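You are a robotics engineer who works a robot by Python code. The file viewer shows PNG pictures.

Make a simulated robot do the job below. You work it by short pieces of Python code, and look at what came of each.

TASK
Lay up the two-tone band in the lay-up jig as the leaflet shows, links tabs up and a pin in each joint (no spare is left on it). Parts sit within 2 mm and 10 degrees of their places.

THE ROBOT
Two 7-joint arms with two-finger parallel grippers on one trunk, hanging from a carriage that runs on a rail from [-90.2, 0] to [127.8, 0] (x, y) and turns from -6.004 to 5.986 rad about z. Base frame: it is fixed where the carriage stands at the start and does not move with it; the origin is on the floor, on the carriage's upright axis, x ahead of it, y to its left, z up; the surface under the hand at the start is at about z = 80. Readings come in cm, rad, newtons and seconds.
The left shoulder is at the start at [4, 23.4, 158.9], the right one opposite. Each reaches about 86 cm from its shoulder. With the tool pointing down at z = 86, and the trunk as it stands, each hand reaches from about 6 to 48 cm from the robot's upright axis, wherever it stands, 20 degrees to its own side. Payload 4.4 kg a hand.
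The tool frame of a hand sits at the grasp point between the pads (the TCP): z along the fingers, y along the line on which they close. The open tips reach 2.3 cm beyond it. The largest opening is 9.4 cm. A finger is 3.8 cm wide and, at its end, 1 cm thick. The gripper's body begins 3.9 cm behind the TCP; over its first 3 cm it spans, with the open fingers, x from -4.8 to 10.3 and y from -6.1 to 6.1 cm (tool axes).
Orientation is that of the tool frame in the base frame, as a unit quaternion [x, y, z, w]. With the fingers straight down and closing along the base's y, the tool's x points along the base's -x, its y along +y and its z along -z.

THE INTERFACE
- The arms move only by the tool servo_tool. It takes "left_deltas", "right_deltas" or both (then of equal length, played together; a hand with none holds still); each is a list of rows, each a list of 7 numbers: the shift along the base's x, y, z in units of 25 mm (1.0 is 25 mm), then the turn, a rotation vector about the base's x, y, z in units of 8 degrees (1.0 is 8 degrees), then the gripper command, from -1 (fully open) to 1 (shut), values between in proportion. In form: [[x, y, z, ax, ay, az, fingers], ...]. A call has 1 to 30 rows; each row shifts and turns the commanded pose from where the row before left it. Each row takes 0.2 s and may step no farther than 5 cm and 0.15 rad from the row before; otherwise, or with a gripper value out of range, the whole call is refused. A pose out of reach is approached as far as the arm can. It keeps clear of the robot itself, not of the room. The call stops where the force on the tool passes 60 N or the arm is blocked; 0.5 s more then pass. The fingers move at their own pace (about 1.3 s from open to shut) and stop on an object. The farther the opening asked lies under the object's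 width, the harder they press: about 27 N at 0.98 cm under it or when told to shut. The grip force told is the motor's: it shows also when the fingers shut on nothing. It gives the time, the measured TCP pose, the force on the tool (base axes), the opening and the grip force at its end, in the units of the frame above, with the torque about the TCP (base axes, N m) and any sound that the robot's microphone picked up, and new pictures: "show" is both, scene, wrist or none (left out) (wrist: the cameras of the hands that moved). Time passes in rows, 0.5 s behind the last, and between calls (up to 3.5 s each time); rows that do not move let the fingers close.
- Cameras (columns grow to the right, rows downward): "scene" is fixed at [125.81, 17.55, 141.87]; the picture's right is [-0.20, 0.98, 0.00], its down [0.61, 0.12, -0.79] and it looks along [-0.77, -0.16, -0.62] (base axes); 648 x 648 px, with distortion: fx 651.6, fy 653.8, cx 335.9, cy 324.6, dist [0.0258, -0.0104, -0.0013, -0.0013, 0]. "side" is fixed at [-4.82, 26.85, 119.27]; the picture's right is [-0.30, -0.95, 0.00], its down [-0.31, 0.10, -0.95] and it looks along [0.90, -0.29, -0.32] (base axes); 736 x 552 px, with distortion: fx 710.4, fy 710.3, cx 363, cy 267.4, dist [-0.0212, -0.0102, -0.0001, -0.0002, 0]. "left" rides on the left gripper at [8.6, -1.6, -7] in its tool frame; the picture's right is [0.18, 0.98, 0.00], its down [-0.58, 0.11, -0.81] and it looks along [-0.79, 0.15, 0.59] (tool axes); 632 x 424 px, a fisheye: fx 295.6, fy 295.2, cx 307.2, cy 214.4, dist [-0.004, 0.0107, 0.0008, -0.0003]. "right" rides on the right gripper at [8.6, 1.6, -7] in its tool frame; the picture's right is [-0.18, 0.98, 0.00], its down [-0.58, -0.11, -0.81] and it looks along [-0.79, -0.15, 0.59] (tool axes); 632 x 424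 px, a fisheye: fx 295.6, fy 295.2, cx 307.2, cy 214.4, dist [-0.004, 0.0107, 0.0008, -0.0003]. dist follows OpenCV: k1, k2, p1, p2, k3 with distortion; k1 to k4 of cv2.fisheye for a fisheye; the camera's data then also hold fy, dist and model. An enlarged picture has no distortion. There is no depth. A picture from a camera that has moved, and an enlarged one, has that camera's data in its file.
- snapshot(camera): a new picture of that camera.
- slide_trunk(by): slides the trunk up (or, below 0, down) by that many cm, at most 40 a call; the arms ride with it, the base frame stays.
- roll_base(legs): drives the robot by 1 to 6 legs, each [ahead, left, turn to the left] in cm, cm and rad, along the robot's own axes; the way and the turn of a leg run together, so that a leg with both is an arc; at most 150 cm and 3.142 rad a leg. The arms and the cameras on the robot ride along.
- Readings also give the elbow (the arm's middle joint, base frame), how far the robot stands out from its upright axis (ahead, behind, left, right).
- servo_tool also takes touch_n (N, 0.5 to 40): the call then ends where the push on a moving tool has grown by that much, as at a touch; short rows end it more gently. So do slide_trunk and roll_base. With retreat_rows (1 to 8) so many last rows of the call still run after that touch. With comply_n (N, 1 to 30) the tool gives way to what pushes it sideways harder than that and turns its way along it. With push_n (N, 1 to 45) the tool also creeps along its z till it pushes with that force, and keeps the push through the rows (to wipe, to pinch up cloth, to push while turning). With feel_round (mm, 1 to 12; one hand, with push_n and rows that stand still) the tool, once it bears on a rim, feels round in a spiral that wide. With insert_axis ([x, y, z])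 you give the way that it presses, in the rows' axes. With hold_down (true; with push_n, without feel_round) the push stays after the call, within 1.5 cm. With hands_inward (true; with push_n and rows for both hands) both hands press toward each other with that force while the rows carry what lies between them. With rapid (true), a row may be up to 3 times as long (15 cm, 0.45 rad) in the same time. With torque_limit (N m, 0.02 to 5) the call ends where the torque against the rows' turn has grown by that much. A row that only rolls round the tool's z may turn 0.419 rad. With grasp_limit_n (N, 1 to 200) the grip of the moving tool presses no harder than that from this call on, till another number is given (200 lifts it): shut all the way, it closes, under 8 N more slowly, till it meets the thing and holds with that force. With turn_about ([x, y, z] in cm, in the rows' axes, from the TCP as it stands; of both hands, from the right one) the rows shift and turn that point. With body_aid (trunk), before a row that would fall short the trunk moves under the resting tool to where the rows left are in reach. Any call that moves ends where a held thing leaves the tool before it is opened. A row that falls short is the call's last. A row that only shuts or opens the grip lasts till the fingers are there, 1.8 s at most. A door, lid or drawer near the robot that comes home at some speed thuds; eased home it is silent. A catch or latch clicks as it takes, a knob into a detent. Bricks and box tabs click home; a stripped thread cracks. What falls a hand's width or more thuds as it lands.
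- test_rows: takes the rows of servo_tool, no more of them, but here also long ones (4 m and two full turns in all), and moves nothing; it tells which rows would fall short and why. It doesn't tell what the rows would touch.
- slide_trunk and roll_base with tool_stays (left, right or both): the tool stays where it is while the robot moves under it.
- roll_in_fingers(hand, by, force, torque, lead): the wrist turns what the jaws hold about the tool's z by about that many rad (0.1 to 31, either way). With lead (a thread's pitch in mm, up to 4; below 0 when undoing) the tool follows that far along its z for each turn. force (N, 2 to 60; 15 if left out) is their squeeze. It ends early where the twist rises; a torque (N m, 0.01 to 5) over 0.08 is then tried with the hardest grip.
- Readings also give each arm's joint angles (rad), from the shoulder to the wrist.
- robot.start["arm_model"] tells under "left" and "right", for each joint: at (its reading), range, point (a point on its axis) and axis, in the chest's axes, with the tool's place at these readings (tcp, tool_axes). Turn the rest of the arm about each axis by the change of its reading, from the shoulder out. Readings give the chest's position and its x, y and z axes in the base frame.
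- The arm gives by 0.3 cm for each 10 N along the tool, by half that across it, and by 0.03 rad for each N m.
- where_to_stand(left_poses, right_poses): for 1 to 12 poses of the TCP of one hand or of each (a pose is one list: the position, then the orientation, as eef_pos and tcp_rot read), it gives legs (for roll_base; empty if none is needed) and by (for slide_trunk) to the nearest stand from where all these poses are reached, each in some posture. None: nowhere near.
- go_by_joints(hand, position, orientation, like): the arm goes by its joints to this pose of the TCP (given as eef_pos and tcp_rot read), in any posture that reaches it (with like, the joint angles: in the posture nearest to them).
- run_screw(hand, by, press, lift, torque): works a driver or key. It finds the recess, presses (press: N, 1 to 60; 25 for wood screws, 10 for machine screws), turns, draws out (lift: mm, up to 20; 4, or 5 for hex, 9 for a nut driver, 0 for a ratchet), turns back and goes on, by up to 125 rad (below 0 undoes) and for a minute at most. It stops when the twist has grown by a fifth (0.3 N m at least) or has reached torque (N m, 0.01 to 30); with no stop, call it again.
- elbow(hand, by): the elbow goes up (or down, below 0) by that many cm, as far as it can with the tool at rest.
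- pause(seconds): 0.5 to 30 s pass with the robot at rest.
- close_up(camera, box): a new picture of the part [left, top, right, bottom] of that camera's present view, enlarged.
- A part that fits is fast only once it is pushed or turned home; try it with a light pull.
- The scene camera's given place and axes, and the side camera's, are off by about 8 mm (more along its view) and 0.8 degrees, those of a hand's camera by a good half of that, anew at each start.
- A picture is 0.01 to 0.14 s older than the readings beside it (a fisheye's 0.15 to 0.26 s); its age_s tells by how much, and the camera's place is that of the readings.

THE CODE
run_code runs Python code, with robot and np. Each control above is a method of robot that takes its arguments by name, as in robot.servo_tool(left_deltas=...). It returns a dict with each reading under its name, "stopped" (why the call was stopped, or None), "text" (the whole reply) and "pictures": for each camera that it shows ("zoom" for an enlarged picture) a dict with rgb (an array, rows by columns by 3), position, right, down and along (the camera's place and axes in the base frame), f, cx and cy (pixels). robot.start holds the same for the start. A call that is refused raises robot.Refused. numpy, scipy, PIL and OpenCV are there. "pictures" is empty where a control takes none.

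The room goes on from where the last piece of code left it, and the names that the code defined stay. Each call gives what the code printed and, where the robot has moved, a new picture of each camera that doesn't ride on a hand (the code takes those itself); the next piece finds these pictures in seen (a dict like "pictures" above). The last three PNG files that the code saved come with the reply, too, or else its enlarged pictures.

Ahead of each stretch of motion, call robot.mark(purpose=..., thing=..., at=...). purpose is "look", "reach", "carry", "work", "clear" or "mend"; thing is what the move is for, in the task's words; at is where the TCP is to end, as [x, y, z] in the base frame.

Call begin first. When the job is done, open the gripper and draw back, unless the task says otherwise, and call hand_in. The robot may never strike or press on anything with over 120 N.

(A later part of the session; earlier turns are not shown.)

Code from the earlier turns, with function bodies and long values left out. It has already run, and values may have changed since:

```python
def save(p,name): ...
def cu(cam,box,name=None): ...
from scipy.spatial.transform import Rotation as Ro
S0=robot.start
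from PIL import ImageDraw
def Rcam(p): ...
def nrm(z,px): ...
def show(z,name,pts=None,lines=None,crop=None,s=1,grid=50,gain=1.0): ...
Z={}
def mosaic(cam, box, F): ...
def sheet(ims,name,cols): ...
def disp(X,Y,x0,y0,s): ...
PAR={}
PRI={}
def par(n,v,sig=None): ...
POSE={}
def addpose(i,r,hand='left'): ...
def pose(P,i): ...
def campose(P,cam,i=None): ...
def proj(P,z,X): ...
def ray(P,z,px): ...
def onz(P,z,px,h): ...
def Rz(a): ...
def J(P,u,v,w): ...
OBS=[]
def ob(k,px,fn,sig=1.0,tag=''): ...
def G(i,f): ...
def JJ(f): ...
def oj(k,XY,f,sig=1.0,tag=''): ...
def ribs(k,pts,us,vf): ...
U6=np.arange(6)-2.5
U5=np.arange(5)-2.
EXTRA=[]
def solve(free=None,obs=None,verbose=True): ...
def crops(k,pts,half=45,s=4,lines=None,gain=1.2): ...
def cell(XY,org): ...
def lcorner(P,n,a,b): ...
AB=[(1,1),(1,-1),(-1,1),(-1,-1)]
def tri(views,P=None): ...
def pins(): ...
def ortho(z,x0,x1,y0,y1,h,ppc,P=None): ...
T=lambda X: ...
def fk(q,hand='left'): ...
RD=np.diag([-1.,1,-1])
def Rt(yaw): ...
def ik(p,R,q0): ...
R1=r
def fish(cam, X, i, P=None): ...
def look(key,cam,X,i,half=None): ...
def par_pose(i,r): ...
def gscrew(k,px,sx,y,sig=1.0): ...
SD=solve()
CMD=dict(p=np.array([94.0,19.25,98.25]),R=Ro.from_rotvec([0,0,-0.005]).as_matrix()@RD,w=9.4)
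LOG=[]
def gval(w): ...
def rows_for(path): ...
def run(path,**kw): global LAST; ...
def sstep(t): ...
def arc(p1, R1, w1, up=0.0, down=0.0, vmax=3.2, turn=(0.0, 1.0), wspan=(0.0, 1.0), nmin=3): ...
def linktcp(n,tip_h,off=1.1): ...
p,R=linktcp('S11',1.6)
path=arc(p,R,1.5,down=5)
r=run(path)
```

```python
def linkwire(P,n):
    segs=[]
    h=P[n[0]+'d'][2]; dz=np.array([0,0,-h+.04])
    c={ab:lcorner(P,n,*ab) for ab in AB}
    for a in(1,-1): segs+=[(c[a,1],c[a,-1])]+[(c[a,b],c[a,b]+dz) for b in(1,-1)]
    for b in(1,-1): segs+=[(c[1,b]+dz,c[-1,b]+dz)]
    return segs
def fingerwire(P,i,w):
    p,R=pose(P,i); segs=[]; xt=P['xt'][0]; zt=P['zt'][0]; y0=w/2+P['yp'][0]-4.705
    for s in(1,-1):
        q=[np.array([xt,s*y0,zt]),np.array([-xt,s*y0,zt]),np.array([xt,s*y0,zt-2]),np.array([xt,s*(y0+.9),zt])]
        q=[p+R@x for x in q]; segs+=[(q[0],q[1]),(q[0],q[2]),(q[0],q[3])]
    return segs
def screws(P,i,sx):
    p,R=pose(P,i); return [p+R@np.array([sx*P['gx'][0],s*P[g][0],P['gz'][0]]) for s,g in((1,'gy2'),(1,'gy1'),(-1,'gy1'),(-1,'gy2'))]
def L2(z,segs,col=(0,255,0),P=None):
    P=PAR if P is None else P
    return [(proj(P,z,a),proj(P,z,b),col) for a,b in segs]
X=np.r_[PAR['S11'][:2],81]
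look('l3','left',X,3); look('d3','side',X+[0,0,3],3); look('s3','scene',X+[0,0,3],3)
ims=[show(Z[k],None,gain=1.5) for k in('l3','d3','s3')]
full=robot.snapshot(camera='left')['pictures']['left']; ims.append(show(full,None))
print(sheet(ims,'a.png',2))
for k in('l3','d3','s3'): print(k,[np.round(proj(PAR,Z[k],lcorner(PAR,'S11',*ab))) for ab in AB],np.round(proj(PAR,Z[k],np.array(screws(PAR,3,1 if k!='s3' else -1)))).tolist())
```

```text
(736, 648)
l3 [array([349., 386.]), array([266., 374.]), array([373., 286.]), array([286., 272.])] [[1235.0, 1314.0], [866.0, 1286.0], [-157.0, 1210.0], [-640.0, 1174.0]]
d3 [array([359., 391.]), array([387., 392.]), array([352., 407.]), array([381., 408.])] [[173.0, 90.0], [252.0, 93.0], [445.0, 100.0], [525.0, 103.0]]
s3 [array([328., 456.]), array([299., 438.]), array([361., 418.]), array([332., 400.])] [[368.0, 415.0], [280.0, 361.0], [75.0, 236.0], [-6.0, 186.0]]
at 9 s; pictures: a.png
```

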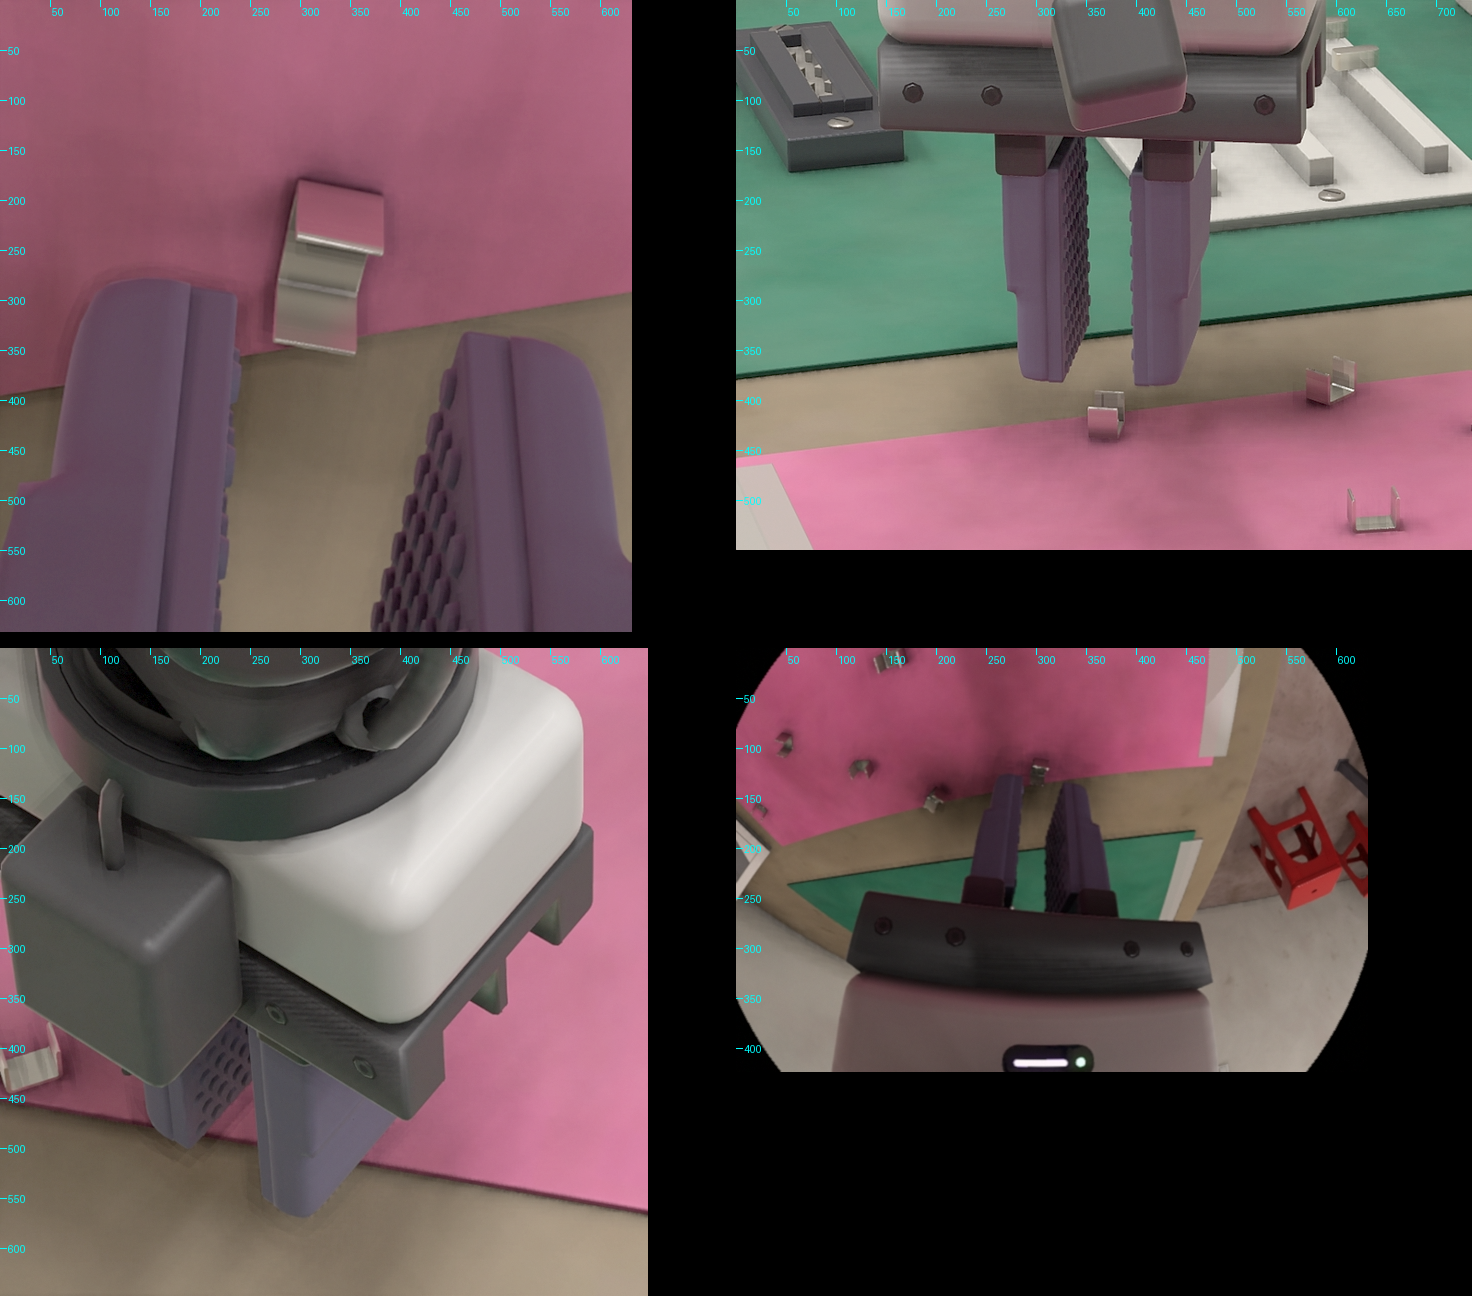

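```python
def crop_at(k,X,half,s,label,gain=1.4,lines=None):
    c=np.round(proj(PAR,Z[k],X)).astype(int)-half; c=np.clip(c,0,np.array(Z[k]['rgb'].shape[1::-1])-2*half)
    I=show(Z[k],None,crop=[c[0],c[1],c[0]+2*half,c[1]+2*half],s=s,grid=0,gain=gain,lines=lines); ImageDraw.Draw(I).text((4,4),label,fill=(255,255,0)); return I,(k,c,s)
CELLS=[];CW=[0,0]
def mk(items,name='a.png',cols=3):
    CELLS[:]=[i[1] for i in items]; CW[:]=[sheet([i[0] for i in items],name,cols),cols]; print('cell',CW)
def px_of(X,Y):
    (w,h),cols=CW; k,c,s=CELLS[int(Y//h)*cols+int(X//w)]; return k,np.array(disp(X%w,Y%h,c[0],c[1],s))
def lc(n): return np.r_[PAR[n][:2],PAR['zmat'][0]+.5]
for n in('S10','S8','S6'): look('l3'+n,'left',lc(n),3,40)
look('l3m','left',np.r_[PAR['m3'],PAR['zmat']],3,40); look('l3m2','left',np.r_[PAR['m2'],PAR['zmat']],3,30)
p,R=pose(PAR,3)
mk([crop_at('l3',lc('S11'),140,1.5,'S11')]+[crop_at('l3'+n,lc(n),140,1.5,n) for n in('S10','S8','S6')]+[crop_at('l3m',np.r_[PAR['m3'],PAR['zmat']],140,1.5,'m3'),crop_at('d3',p+R@np.array([1,0,2.3]),70,3,'d')])
```

```text
cell [(420, 420), 3]
at 9 s; pictures: a.png
```

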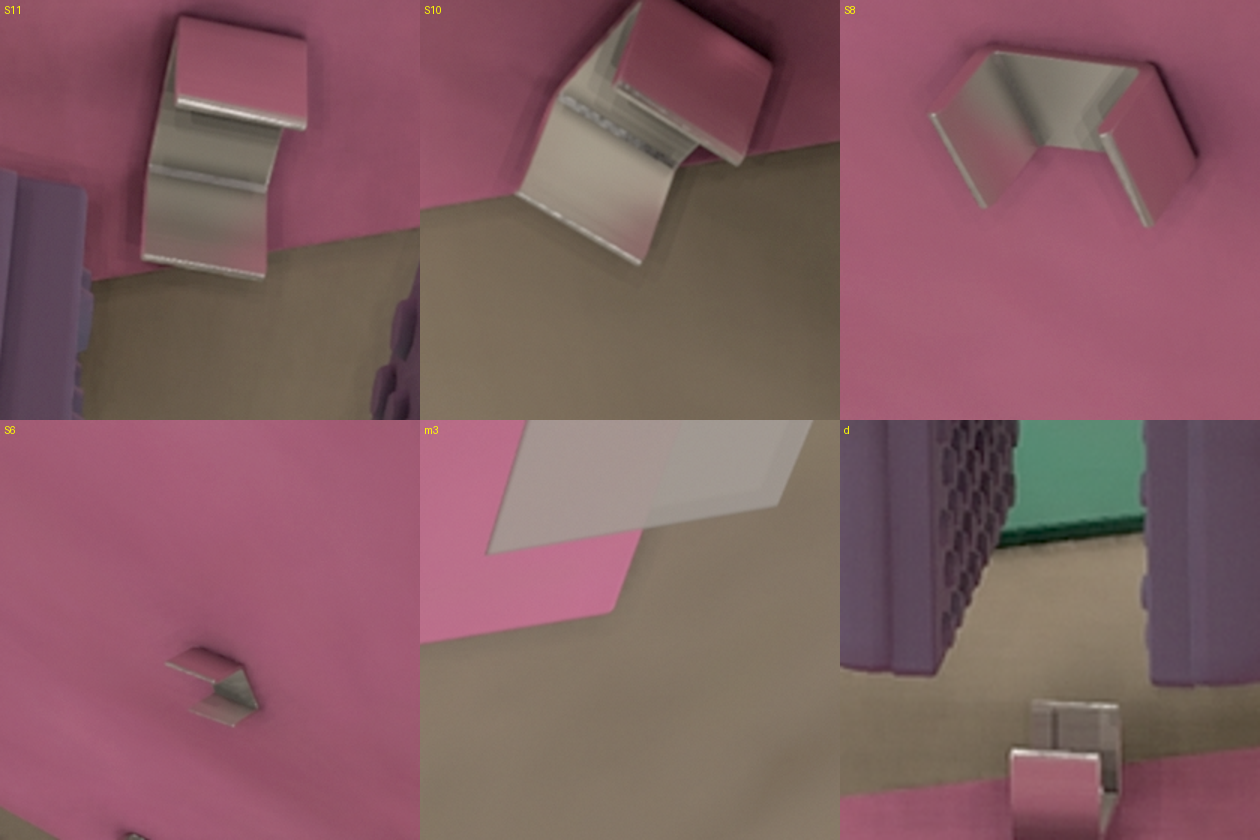

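```python
import itertools
def oblink(n,pts,sig=1.5,fn=lcorner,obs=None):
    k=px_of(*pts[0])[0]; px=np.array([px_of(*q)[1] for q in pts]); pr=np.array([proj(PAR,Z[k],fn(PAR,n,*ab)) for ab in AB])
    def cost(c): d=pr[list(c)]-px; return np.square(d-d.mean(0)).sum()+.05*np.square(d.mean(0)).sum()
    best=min(itertools.permutations(range(4),len(px)),key=cost)
    for j,q in zip(best,px): (OBS if obs is None else obs).append((k,q,lambda P,n=n,ab=AB[j]:fn(P,n,*ab),sig,'hl'))
oblink('S11',[(176,104),(305,127),(142,259),(265,277)]); oblink('S10',[(614,90),(741,163),(516,193),(641,265)],2); oblink('S8',[(931,115),(987,209),(1103,133),(1150,227)],2); oblink('S6',[(166,663),(217,683),(189,711),(237,726)],1.5)
k,q=px_of(613,611); ob(k,q,lambda P:np.r_[P['m3'],P['zmat']],2,'hm')
for k,px,sx,y in [('d3',(177,92),1,'+2'),('d3',(256,95),1,'+1'),('d3',(528,104),1,'-2'),('s3',(364,419),-1,'+2'),('s3',(276,366),-1,'+1')]: gscrew(k,px,sx,y)
def obtip(k,px,sx,sy,w,sig=2): ob(k,px,G(Z[k]['pose'],lambda p,sx=sx,sy=sy:(sx*p['xt'],sy*(p['yp']-4.705+w/2),p['zt'])),sig,'tip')
obtip('l3',(237,293),1,-1,1.46); obtip('l3',(463,332),1,1,1.46)
obtip(*px_of(937,675),1,1,1.46,1); obtip(*px_of(1151,685),1,-1,1.46,1)
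SD=solve()
for n in ['dp_0','dp_1','dp_3','scene','side','left','jig','zmat','jh','Sd','Gd','xt','yp','zt','gx','gz','S11']: print(n,PAR[n],SD[n])
def report(i):
    p,R=pose(PAR,i); print('pose',p,'minus cmd',p-CMD['p'],'rot',Ro.from_matrix(R@CMD['R'].T).as_rotvec(),'tip over mat %.3f'%((p+R@[0,0,PAR['zt'][0]])[2]-PAR['zmat'][0]))
report(3); p,R=pose(PAR,3); print('link in tool',R.T@(np.r_[PAR['S11'][:2],PAR['zmat'][0]+PAR['Sd'][2]]-p))
```

```text
cor/sj 0.8; cor/dj 1.0; cor/lj 0.6; bot/dj 1.1; bot/lj 0.7; bot/sj 0.9; screw/sj 0.2; screw/dj 0.3; screw/lj 0.4; rail/sj 0.6; rail/dj 0.4; rib/sj 0.2; rib/dj 0.2; mat/sm 3.2; mat/dm 2.0; rack/sm 0.5; rack/dm 0.4; gs/dgl 0.5; gs/dgr 0.2; gs/sgl 0.5; gs/sgr 0.5; gs/lbar 1.8; tip/lfl 3.0; tip/lfr 2.1; tip/dgl 1.8; tip/dgr 2.3; tip/sgl 1.8; tip/sgr 1.1; link/sm 0.3; link/dm 0.3; gs/d1g 0.1; gs/s1g 0.4; tip/d1g 2.2; tip/s1g 0.8; jig1/l1j 1.1; hl/l3 1.4; hl/l3S10 0.9; hl/l3S8 1.8; hl/l3S6 1.5; hm/l3m 4.3; gs/d3 5.8; gs/s3 0.5; tip/l3 2.0; tip/d3 6.2
dp_0 [ 0.0133  0.0289 -0.0761 -0.0001  0.0013 -0.0004] [0.0694 0.0631 0.0678 0.001  0.0015 0.0016]
dp_1 [-0.1049  0.0473 -0.0154  0.0016  0.0007 -0.0006] [0.0681 0.063  0.0629 0.0011 0.0015 0.0016]
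dp_3 [ 0.0974 -0.0841  0.0998 -0.0105 -0.0039  0.0081] [0.0799 0.0728 0.0701 0.0021 0.0025 0.0025]
scene [-0.2791  0.1568  0.5667  0.0132  0.0218 -0.0023] [0.121  0.1026 0.1586 0.0009 0.0014 0.001 ]
side [-0.3313 -0.095  -0.7044 -0.0023 -0.0028 -0.0003] [0.1212 0.0801 0.1566 0.0004 0.0014 0.0006]
left [ 0.3681 -0.2468 -0.6354 -0.0029  0.0007 -0.0078] [0.0189 0.045  0.0409 0.002  0.0016 0.0015]
jig [63.8221  6.5609 -0.0016] [0.0702 0.0635 0.0015]
zmat [80.1661] [0.0855]
jh [1.196] [0.0153]
Sd [0.9807 0.6707 0.7807] [0.0037 0.0033 0.0138]
Gd [0.9899 0.9526 0.783 ] [0.0064 0.0056 0.0139]
xt [1.844] [0.0234]
yp [4.7959] [0.0089]
zt [2.2997] [0.0397]
gx [2.7081] [0.0249]
gz [-4.843] [0.0473]
S11 [84.2302  4.4038 -0.4131] [0.0808 0.072  0.0078]
pose [85.4074  3.9959 84.1198] minus cmd [0.086  0.0343 0.0496] rot [-0.0078 -0.0004  0.0088] tip over mat 1.654
link in tool [ 1.2538 -0.064   3.1692]
at 9 s; pictures: none, as the robot has not moved
```

```python
print({k:Z[k]['age_s'] for k in('l3','d3','s3','l3S10')},Z['l3']['position'],Z['l3S10']['position'])
r=robot.pause(seconds=0.5); print(r['t'],r['left_eef_pos'],r['left_tcp_rot'],r['left_width'],r['left_joint angles'],LAST['left_joint angles'])
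par_pose(4,r)
for k,cam,X in(('l4','left',np.r_[84.309,4.39,81]),('d4','side',np.r_[84.309,4.39,84])): look(k,cam,X,4)
for a,b in(('l3','l4'),('d3','d4')): print([Z[a][k] for k in('f','cx','cy')],[Z[b][k] for k in('f','cx','cy')])
print(sheet([show(Z[k],None,gain=1.5) for k in('l4','d4')],'a.png',2))
```

```text
{'l3': 0.255, 'd3': 0.014, 's3': 0.032, 'l3S10': 0.255} [76.84  6.08 90.98] [76.84  6.08 90.98]
9.6 [85.33, 4.1, 84.05] [0.204, 0.979, 0.0, -0.002] 1.46 [0.431, 0.08, -0.92, 1.059, 0.405, -1.297, 0.339] [0.431, 0.08, -0.92, 1.058, 0.405, -1.297, 0.337]
[1618.5, 349.1, 780.8] [1613.0, 354.4, 786.7]
[4343.7, 579.5, 117.3] [4343.7, 579.5, 117.8]
(736, 632)
at 10 s; pictures: scene, side, a.png
```

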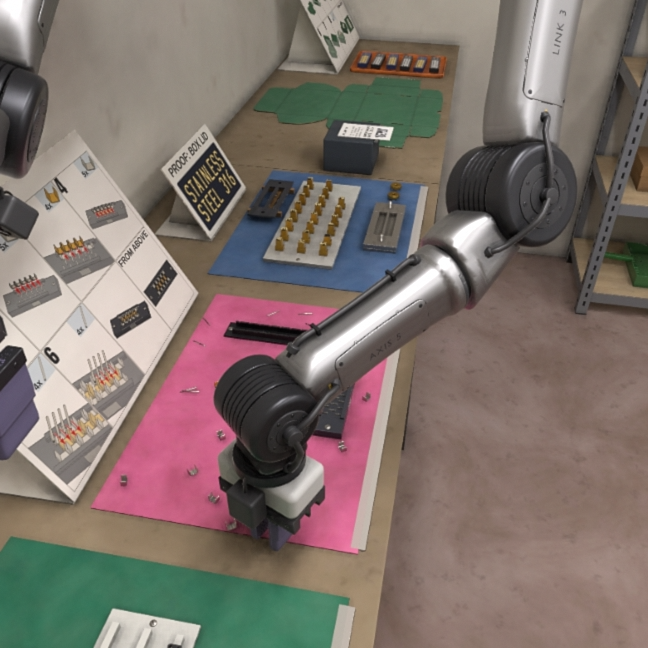

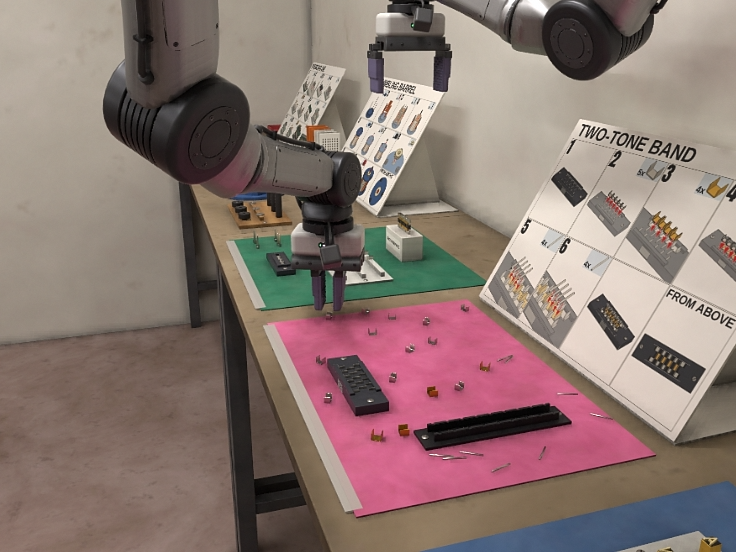

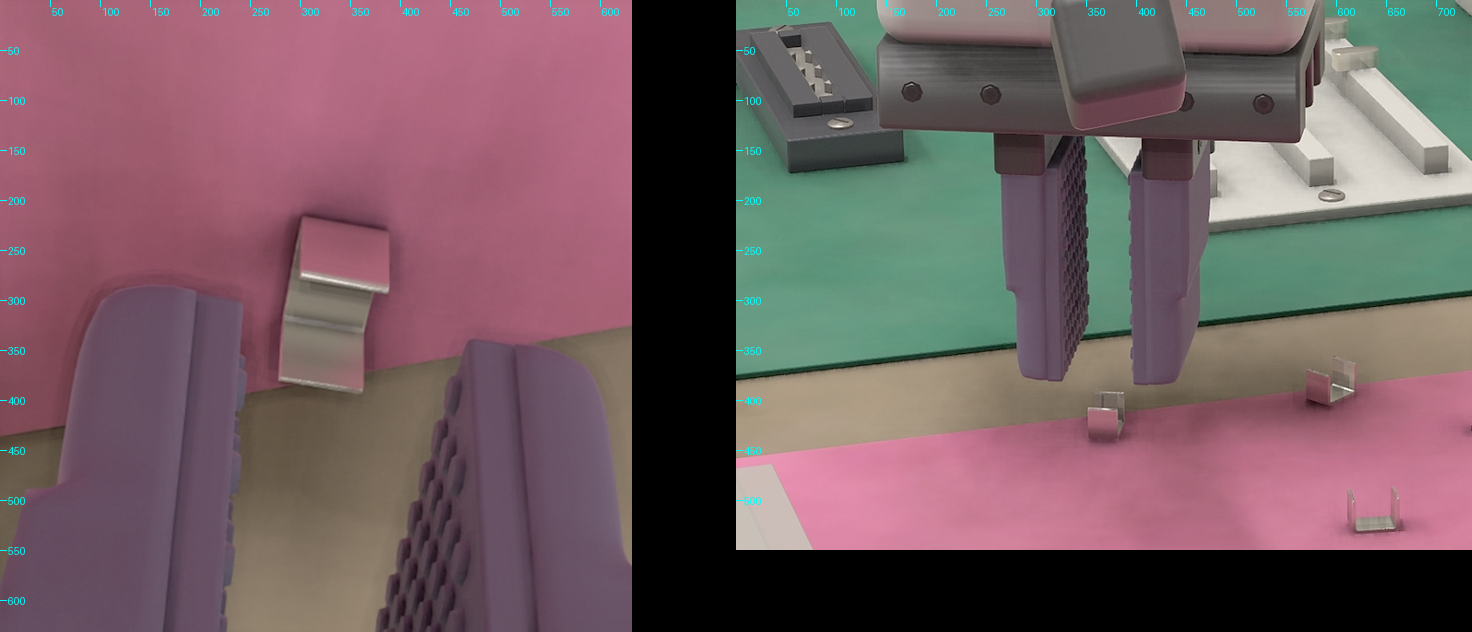

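```python
OBS[:]=[o for o in OBS if not(o[4] in('hl','hm'))]
PAR['dp_3'][:]=0
look('s4','scene',np.r_[84.309,4.39,84],4)
for n in('S10','S8','S6'): look('l4'+n,'left',lc(n),4,40)
look('l4m','left',np.r_[PAR['m3'],PAR['zmat']],4,40)
p,R=pose(PAR,4); sa=screws(PAR,4,1); sb=screws(PAR,4,-1)
mk([crop_at('l4',lc('S11'),140,1.5,'S11')]+[crop_at('l4'+n,lc(n),140,1.5,n) for n in('S10','S8','S6')]+[crop_at('l4m',np.r_[PAR['m3'],PAR['zmat']],140,1.5,'m3'),crop_at('d4',p+R@np.array([1,0,2.3]),70,3,'d'),crop_at('d4',(sa[0]+sa[1])/2,70,3,'d',2),crop_at('d4',(sa[2]+sa[3])/2,70,3,'d',2),crop_at('s4',(sb[0]+sb[1])/2,70,3,'s',2)])
```

```text
cell [(420, 420), 3]
at 10 s; pictures: a.png
```

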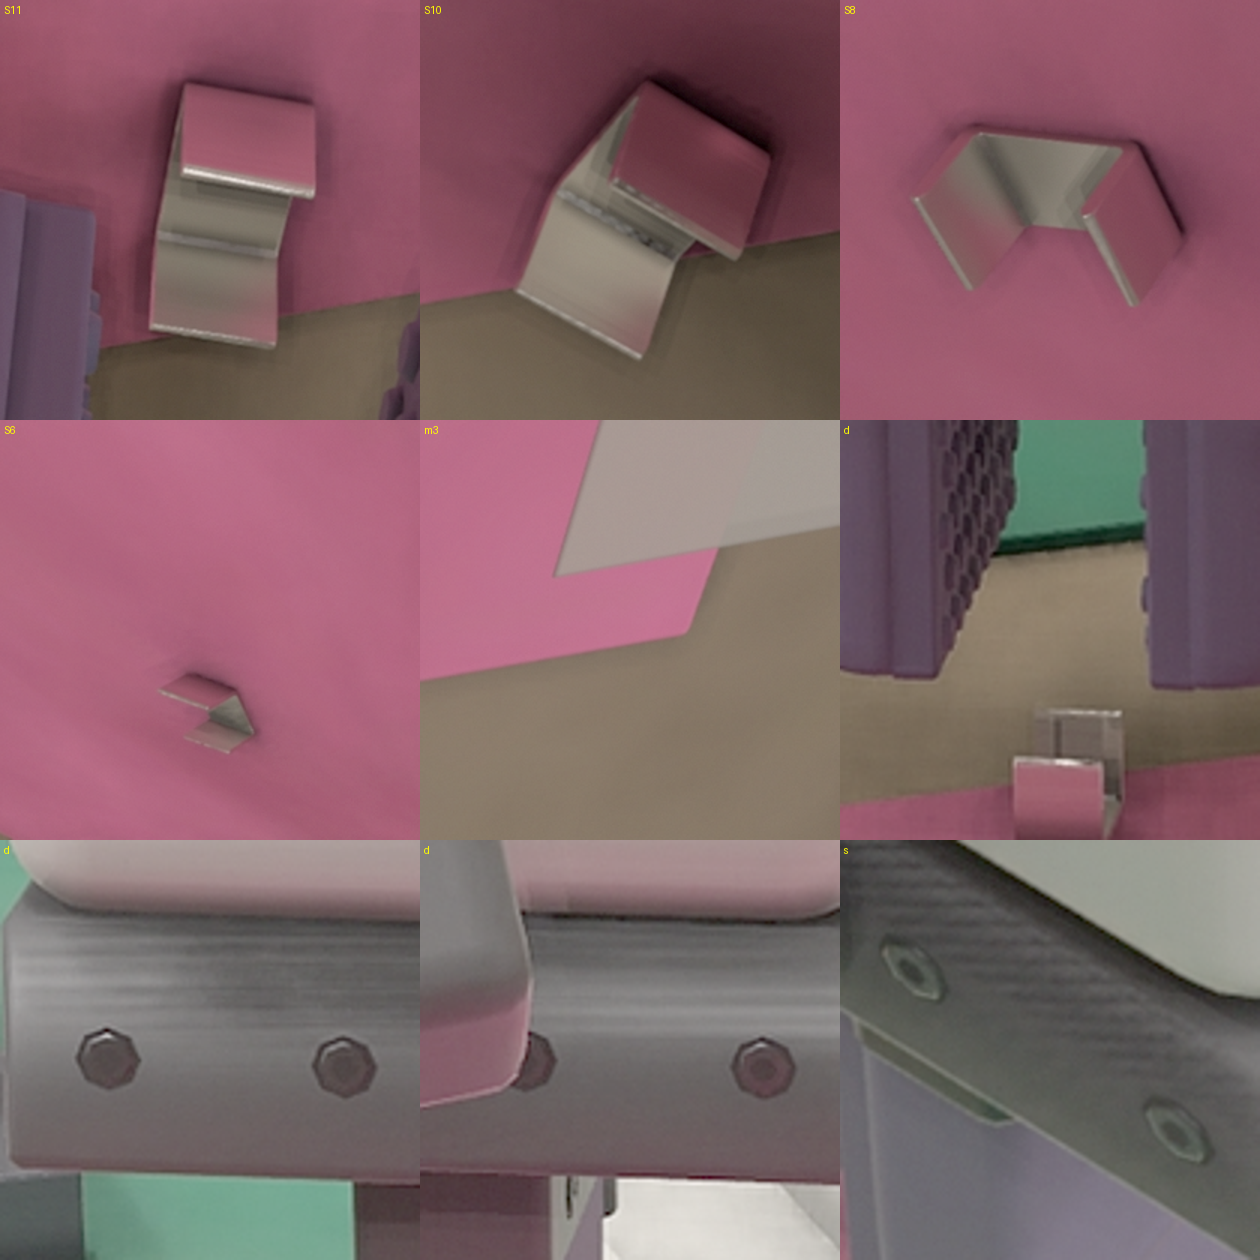

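```python
oblink('S11',[(181,173),(314,193),(149,328),(275,346)]); oblink('S10',[(610,183),(739,257),(515,290),(642,358)],2); oblink('S8',[(914,200),(973,290),(1085,216),(1136,306)],2); oblink('S6',[(159,690),(211,710),(183,737),(231,752)],1.5)
k,q=px_of(688,633); ob(k,q,lambda P:np.r_[P['m3'],P['zmat']],2,'hm')
for XY,sx,y in [((108,1058),1,'+2'),((344,1067),1,'+1'),((763,1068),1,'-2'),((1178,1131),-1,'+2'),((912,969),-1,'+1')]: gscrew(*px_of(*XY),sx,y,.7)
obtip(*px_of(96,212),1,-1,1.46)
obtip(*px_of(937,679),1,1,1.46,1); obtip(*px_of(1151,688),1,-1,1.46,1)
SD=solve()
for n in ['dp_0','dp_1','dp_3','dp_4','scene','side','left','jig','zmat','jh','Sd','Gd','xt','yp','zt','gx','gz','S11']: print(n,PAR[n],SD[n])
report(4); p,R=pose(PAR,4); print('link in tool',R.T@(np.r_[PAR['S11'][:2],PAR['zmat'][0]+PAR['Sd'][2]]-p))
```

```text
cor/sj 0.8; cor/dj 1.0; cor/lj 0.6; bot/dj 0.8; bot/lj 0.6; bot/sj 0.6; screw/sj 0.2; screw/dj 0.3; screw/lj 0.2; rail/sj 0.6; rail/dj 0.4; rib/sj 0.2; rib/dj 0.2; mat/sm 1.1; mat/dm 1.2; rack/sm 0.6; rack/dm 0.4; gs/dgl 0.2; gs/dgr 0.3; gs/sgl 0.5; gs/sgr 0.4; gs/lbar 0.4; tip/lfl 1.8; tip/lfr 1.3; tip/dgl 0.1; tip/dgr 2.2; tip/sgl 1.6; tip/sgr 1.0; link/sm 0.3; link/dm 0.3; gs/d1g 0.2; gs/s1g 0.2; tip/d1g 1.5; tip/s1g 0.3; jig1/l1j 1.1; gs/d3 0.4; gs/s3 0.3; tip/l3 0.9; tip/d3 0.3; hl/l4 0.8; hl/l4S10 0.4; hl/l4S8 1.0; hl/l4S6 0.9; hm/l4m 0.2; gs/d4 0.2; gs/s4 0.2; tip/l4 0.3; tip/d4 0.2
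dp_0 [ 0.0553  0.0289  0.0173 -0.0014 -0.0009  0.0007] [0.0641 0.0567 0.0598 0.0009 0.0014 0.0015]
dp_1 [-0.069   0.0437  0.0553 -0.0002 -0.0011  0.0003] [0.0608 0.0565 0.052  0.001  0.0014 0.0016]
dp_3 [ 0.0128 -0.0356 -0.0333 -0.0007  0.0007  0.0008] [0.0602 0.057  0.0555 0.0016 0.0019 0.0018]
dp_4 [ 0.0076 -0.0417 -0.0406  0.0005  0.0006 -0.0002] [0.0591 0.0568 0.0551 0.001  0.0014 0.0014]
scene [-0.1583  0.0787  0.4379  0.0126  0.0203 -0.0033] [0.0974 0.0937 0.1353 0.0009 0.0012 0.0009]
side [-0.2759 -0.1735 -0.7291 -0.0026 -0.0039 -0.0013] [0.1103 0.0715 0.1494 0.0004 0.0012 0.0006]
left [ 0.3408 -0.2418 -0.5338  0.0008  0.0014 -0.0059] [0.0165 0.0408 0.036  0.0018 0.0014 0.0012]
jig [63.8504  6.5713 -0.0002] [0.056  0.0529 0.0013]
zmat [80.2218] [0.0713]
jh [1.186] [0.0146]
Sd [0.982  0.6721 0.7708] [0.0036 0.0032 0.013 ]
Gd [0.9902 0.9534 0.7746] [0.0063 0.0055 0.0132]
xt [1.8391] [0.019]
yp [4.7924] [0.0068]
zt [2.3] [0.0397]
gx [2.6365] [0.0172]
gz [-4.8121] [0.0439]
S11 [84.2798  4.4501 -0.4124] [0.0597 0.0566 0.0072]
pose [85.3376  4.0583 84.0094] minus cmd [ 0.0163  0.0967 -0.0607] rot [0.0013 0.0045 0.0006] tip over mat 1.488
link in tool [ 1.1121 -0.0617  3.0221]
at 10 s; pictures: none, as the robot has not moved
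```

```python
def line(p1,R1=None,w=None,fr=(.45,.85,1.)):
    p0,R0=CMD['p'],CMD['R']; R1=R0 if R1 is None else R1; w=CMD['w'] if w is None else w
    rv=Ro.from_matrix(R1@R0.T).as_rotvec()
    return [(p0+(np.array(p1)-p0)*f,Ro.from_rotvec(rv*f).as_matrix()@R0,w) for f in fr]
def hold(path,n=1,w=None):
    q,Q,w0=path[-1]; return path+[(q,Q,w0 if w is None else w)]*n
DEPTH=.27; OFF=1.1
def grasp_goal(n,i,off=OFF):
    p,R=pose(PAR,i); goal,Rg=linktcp(n,PAR[n[0]+'d'][2]-DEPTH,off)
    dyaw=Ro.from_matrix(Rg@R.T).as_rotvec()[2]
    return CMD['p']+(goal-p),Rz(dyaw)@CMD['R']
g,Rg=grasp_goal('S11',4); print(g-CMD['p'])
r=run(hold(hold(hold(line(g,Rg),1),1,w=.5),2)); par_pose(5,r)
X=lc('S11'); look('l5','left',X,5,40); look('d5','side',X+[0,0,3],5)
print(sheet([show(Z['l5'],None,gain=1.4),crop_at('d5',X,80,4,'d')[0]],'a.png',2))
```

```text
[-0.0501 -0.0492 -0.9868]
t 11.7 cmd [85.27  3.91 83.08] read-cmd [ 0.05 -0.03 -0.03] [0.001 0.006 0.002] w 0.63 gf 24.7 F [0.9, 0.2, 0.2] chest [40.54, 0.06, 145.17] elb [62.64, 23.13, 111.86]  
(640, 640)
at 12 s; pictures: scene, side, a.png
```

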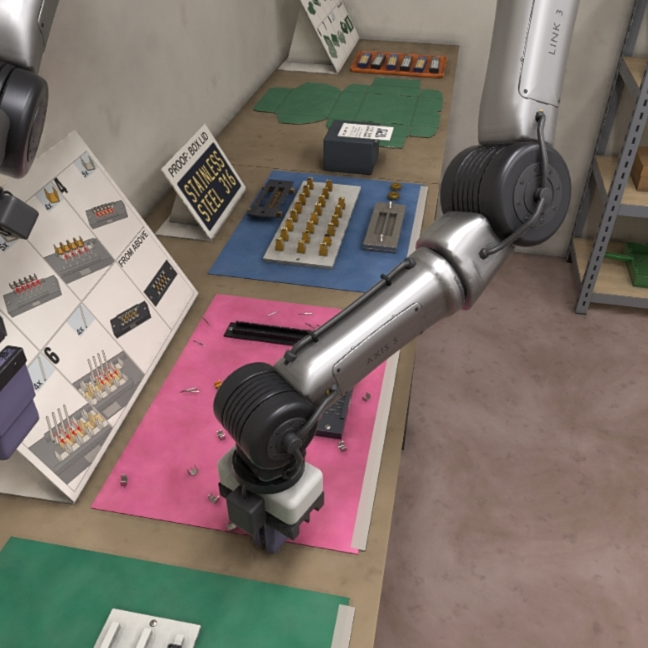

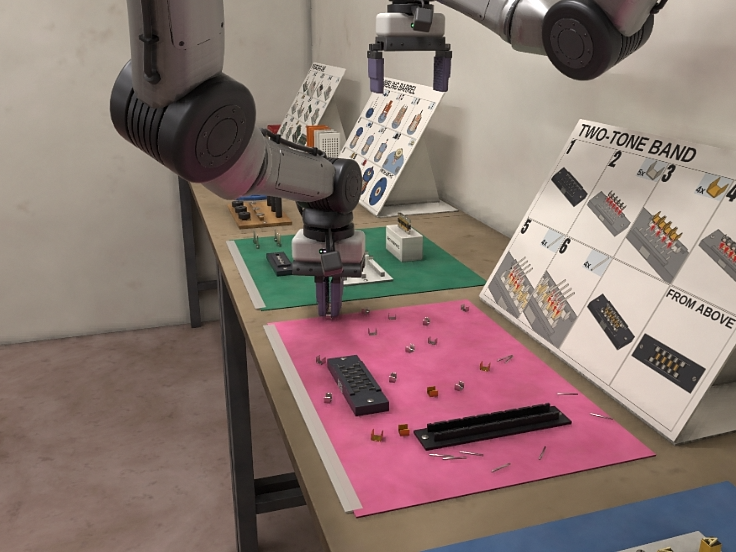

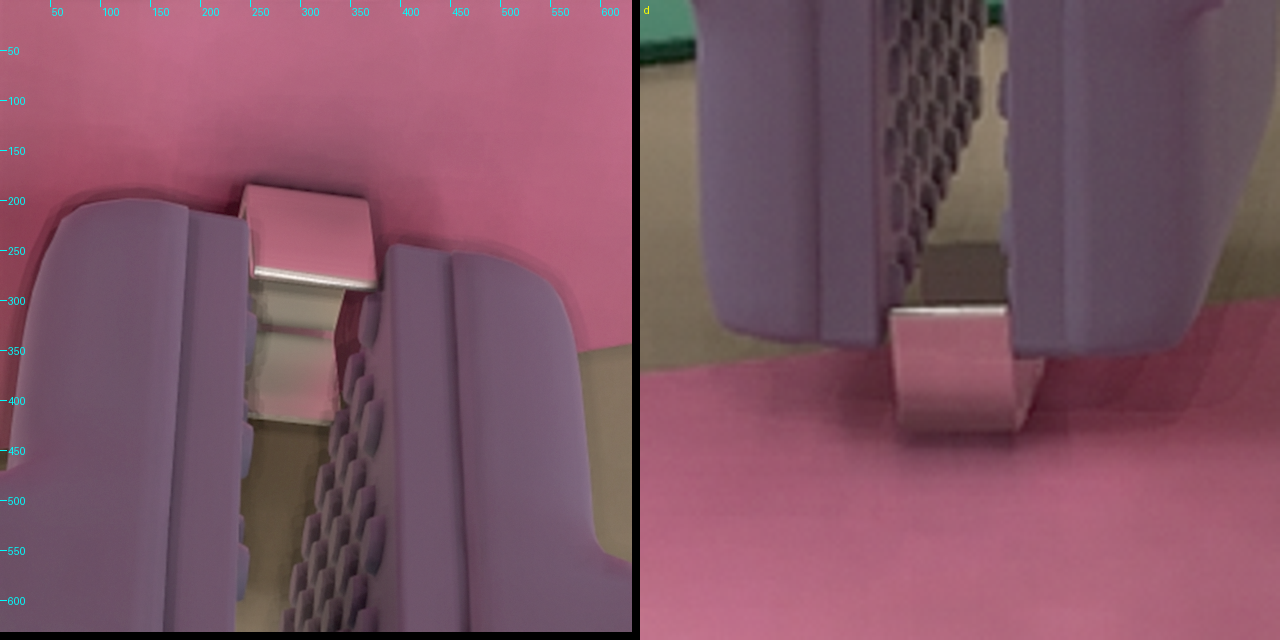

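```python
VS=0.872
def slot(u,v,bottom,off=OFF):
    # TCP for a link held with its centre `off` toward the camera, its floor `bottom` over the jig's face
    return J(PAR,u+off,v,bottom+PAR['Sd'][2]-DEPTH+2.3),Rt(PAR['jig'][2])
BIAS=np.array([0.02,0.08,-0.06]); RB=Ro.from_rotvec([0.001,0.0045,0.0006]).as_matrix()
p,R=slot(2.4,-VS,.85)
robot.mark(purpose="carry",thing="silver link",at=[float(x) for x in slot(2.4,-VS,.3)[0]])
r=run(hold(arc(p-BIAS,RB.T@R,.5,up=5,down=3,turn=(.1,.95)),3),grasp_limit_n=6); par_pose(6,r)
def jiglook(i):
    p,R=pose(PAR,i); X=p+R@np.array([1.3,0,2.8])
    look('l%d'%i,'left',X,i,45); look('d%d'%i,'side',X+[0,0,2.6],i); look('s%d'%i,'scene',X+[0,0,2.6],i); return X
X=jiglook(6); look('l6w','left',X+[-2.5,1,-1],6,85)
print(sheet([show(Z['l6'],None,gain=1.5),show(Z['l6w'],None,gain=1.5),show(Z['d6'],None,gain=1.5),show(Z['s6'],None,gain=1.5)],'a.png',2))
```

```text
t 14.4 cmd [67.33  5.62 85.12] read-cmd [-0.    0.07 -0.1 ] [-0.001  0.002 -0.001] w 0.63 gf 24.8 F [0.0, -0.1, 0.0] chest [40.54, 0.06, 145.2] elb [47.32, 30.24, 108.23]  
(736, 648)
at 14 s; pictures: scene, side, a.png
```

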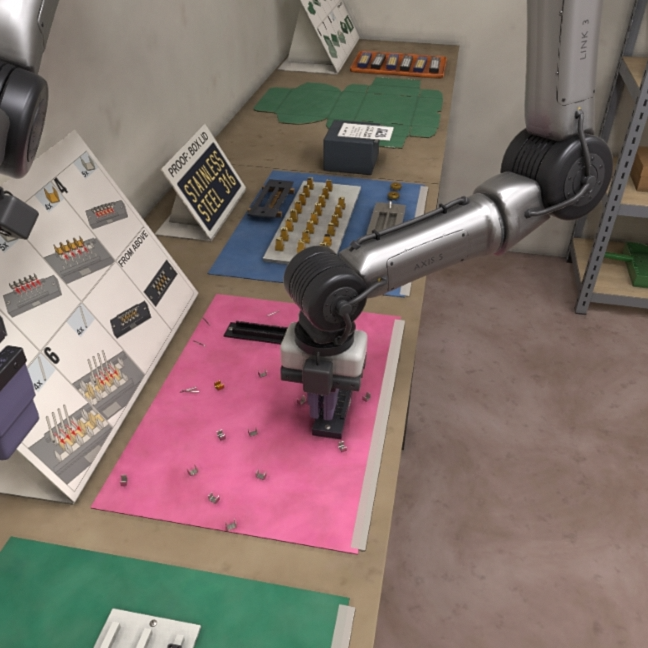

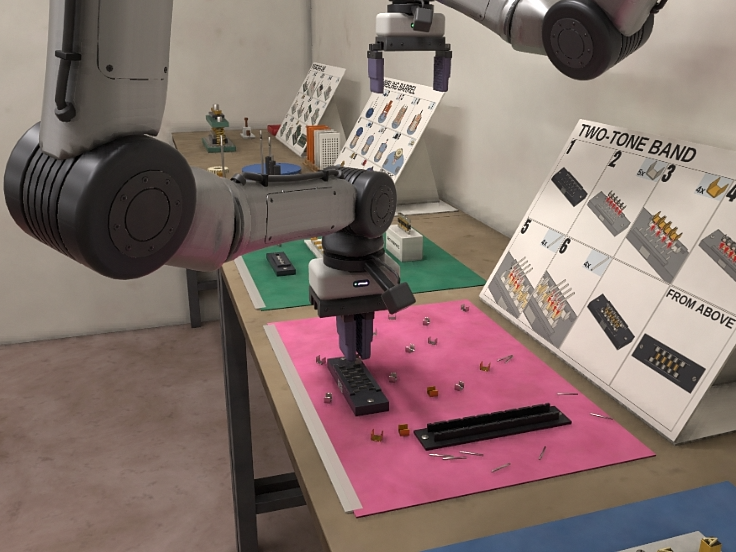

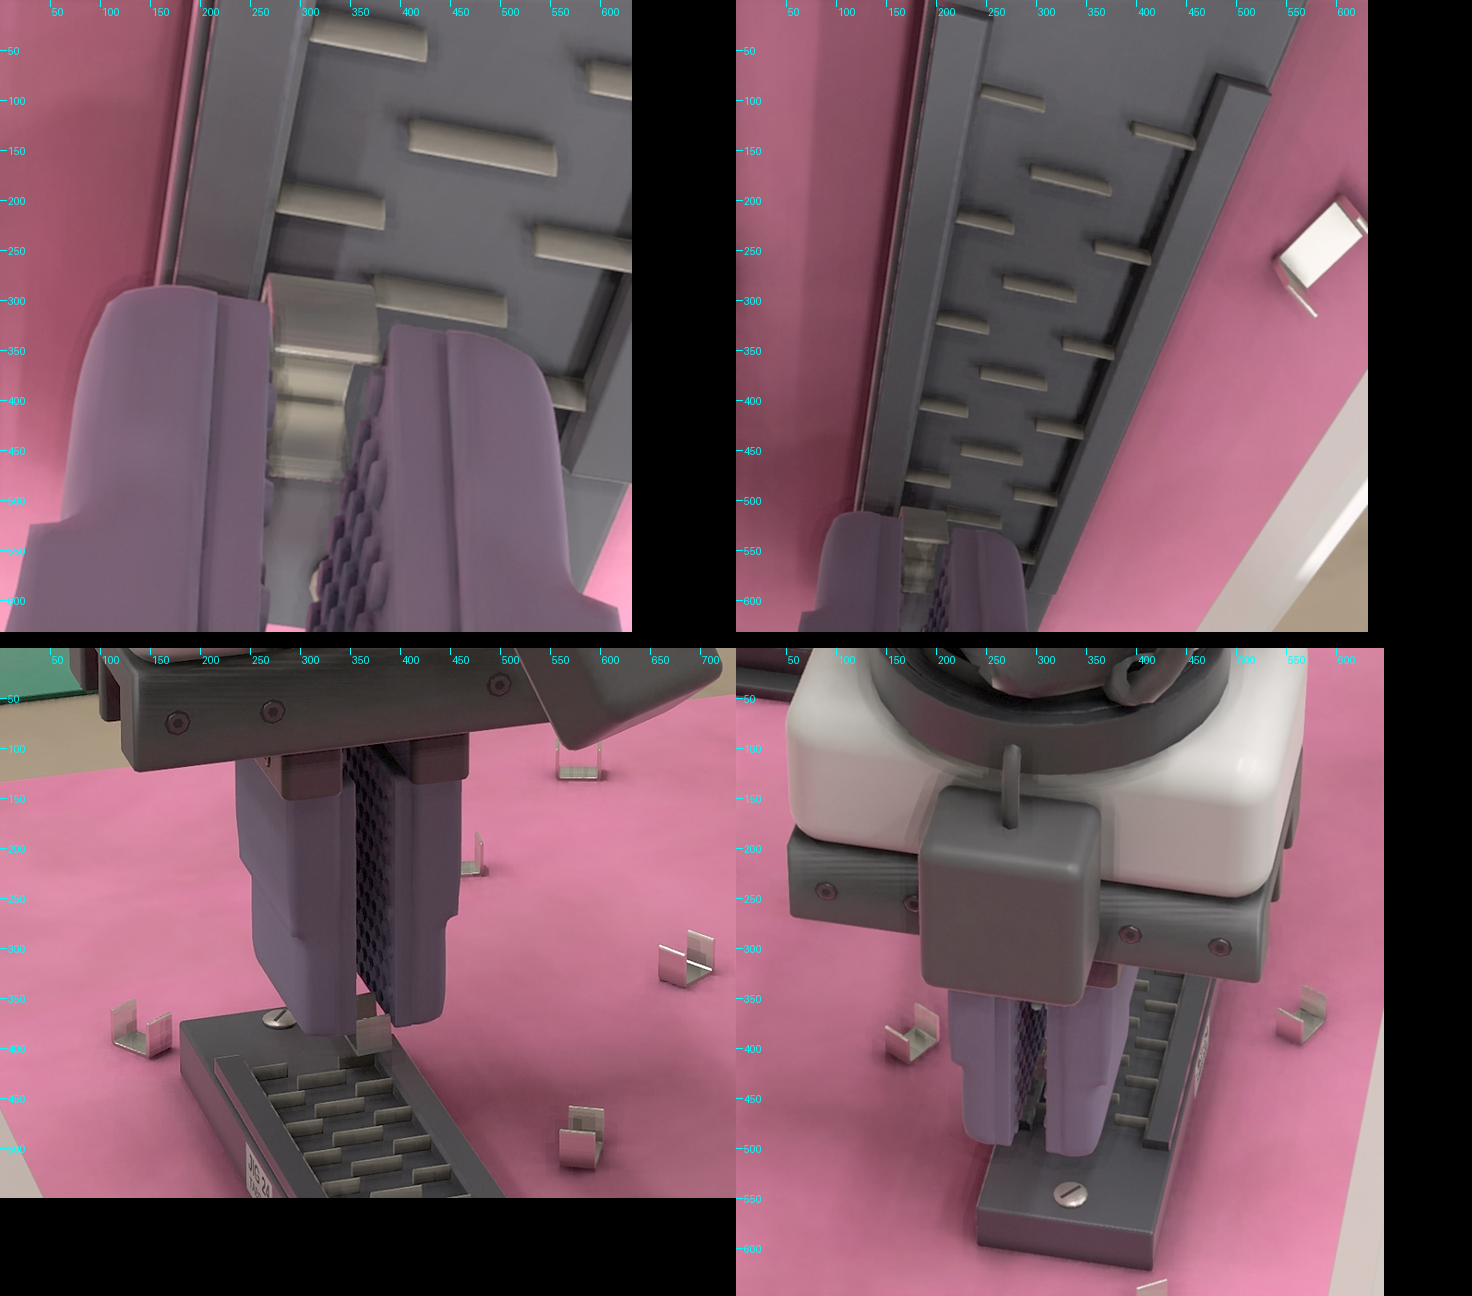

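```python
def ribpts(P):
    out=[]
    for u in U6:
        for v in(-P['bvo'][0],-P['bvi'][0],P['bvi'][0],P['bvo'][0]): out.append((u*1.2,v))
    for u in U5:
        for v in(-P['bvm'][0],P['bvm'][0]): out.append((u*1.2,v))
    return out
def obrib(k,px,sig=1.5):
    c=ribpts(PAR); pr=np.array([proj(PAR,Z[k],J(PAR,u,v,PAR['bh'][0])) for u,v in c]); j=np.argmin(np.linalg.norm(pr-px,axis=1)); u,v=c[j]
    nm='bvm' if abs(abs(v)-PAR['bvm'][0])<1e-6 else 'bvi' if abs(abs(v)-PAR['bvi'][0])<1e-6 else 'bvo'
    ob(k,px,JJ(lambda p,u=u,s=np.sign(v),nm=nm:(u/1.2*p['pitch'],s*p[nm],p['bh'])),sig,'hrib')
p,R=pose(PAR,6); sa=screws(PAR,6,1); sb=screws(PAR,6,-1); X=p+R@np.array([1.6,0,2.5])
mk([crop_at('l6',X,70,6,'link',1.3),crop_at('d6',X,42,10,'d',1.6)],'a.png',2); CA=(list(CELLS),list(CW))
mk([crop_at('d6',(sa[0]+sa[1])/2,70,3,'d',2),crop_at('d6',sa[2],70,3,'d',2),crop_at('s6',(sb[0]+sb[1])/2,70,3,'s',2),crop_at('s6',sb[3],70,3,'s',2),crop_at('d6',p+R@[1.8,0,2.3],70,3,'d',1.6),crop_at('s6',p+R@[-1.8,0,2.3],70,3,'s',1.6)],'b.png',3)
show(Z['l6'],'c.png',crop=[150,0,632,430],s=2,gain=1.5,grid=0)
```

```text
cell [(840, 840), 2]
cell [(420, 420), 3]
at 14 s; pictures: a.png, b.png, c.png
```

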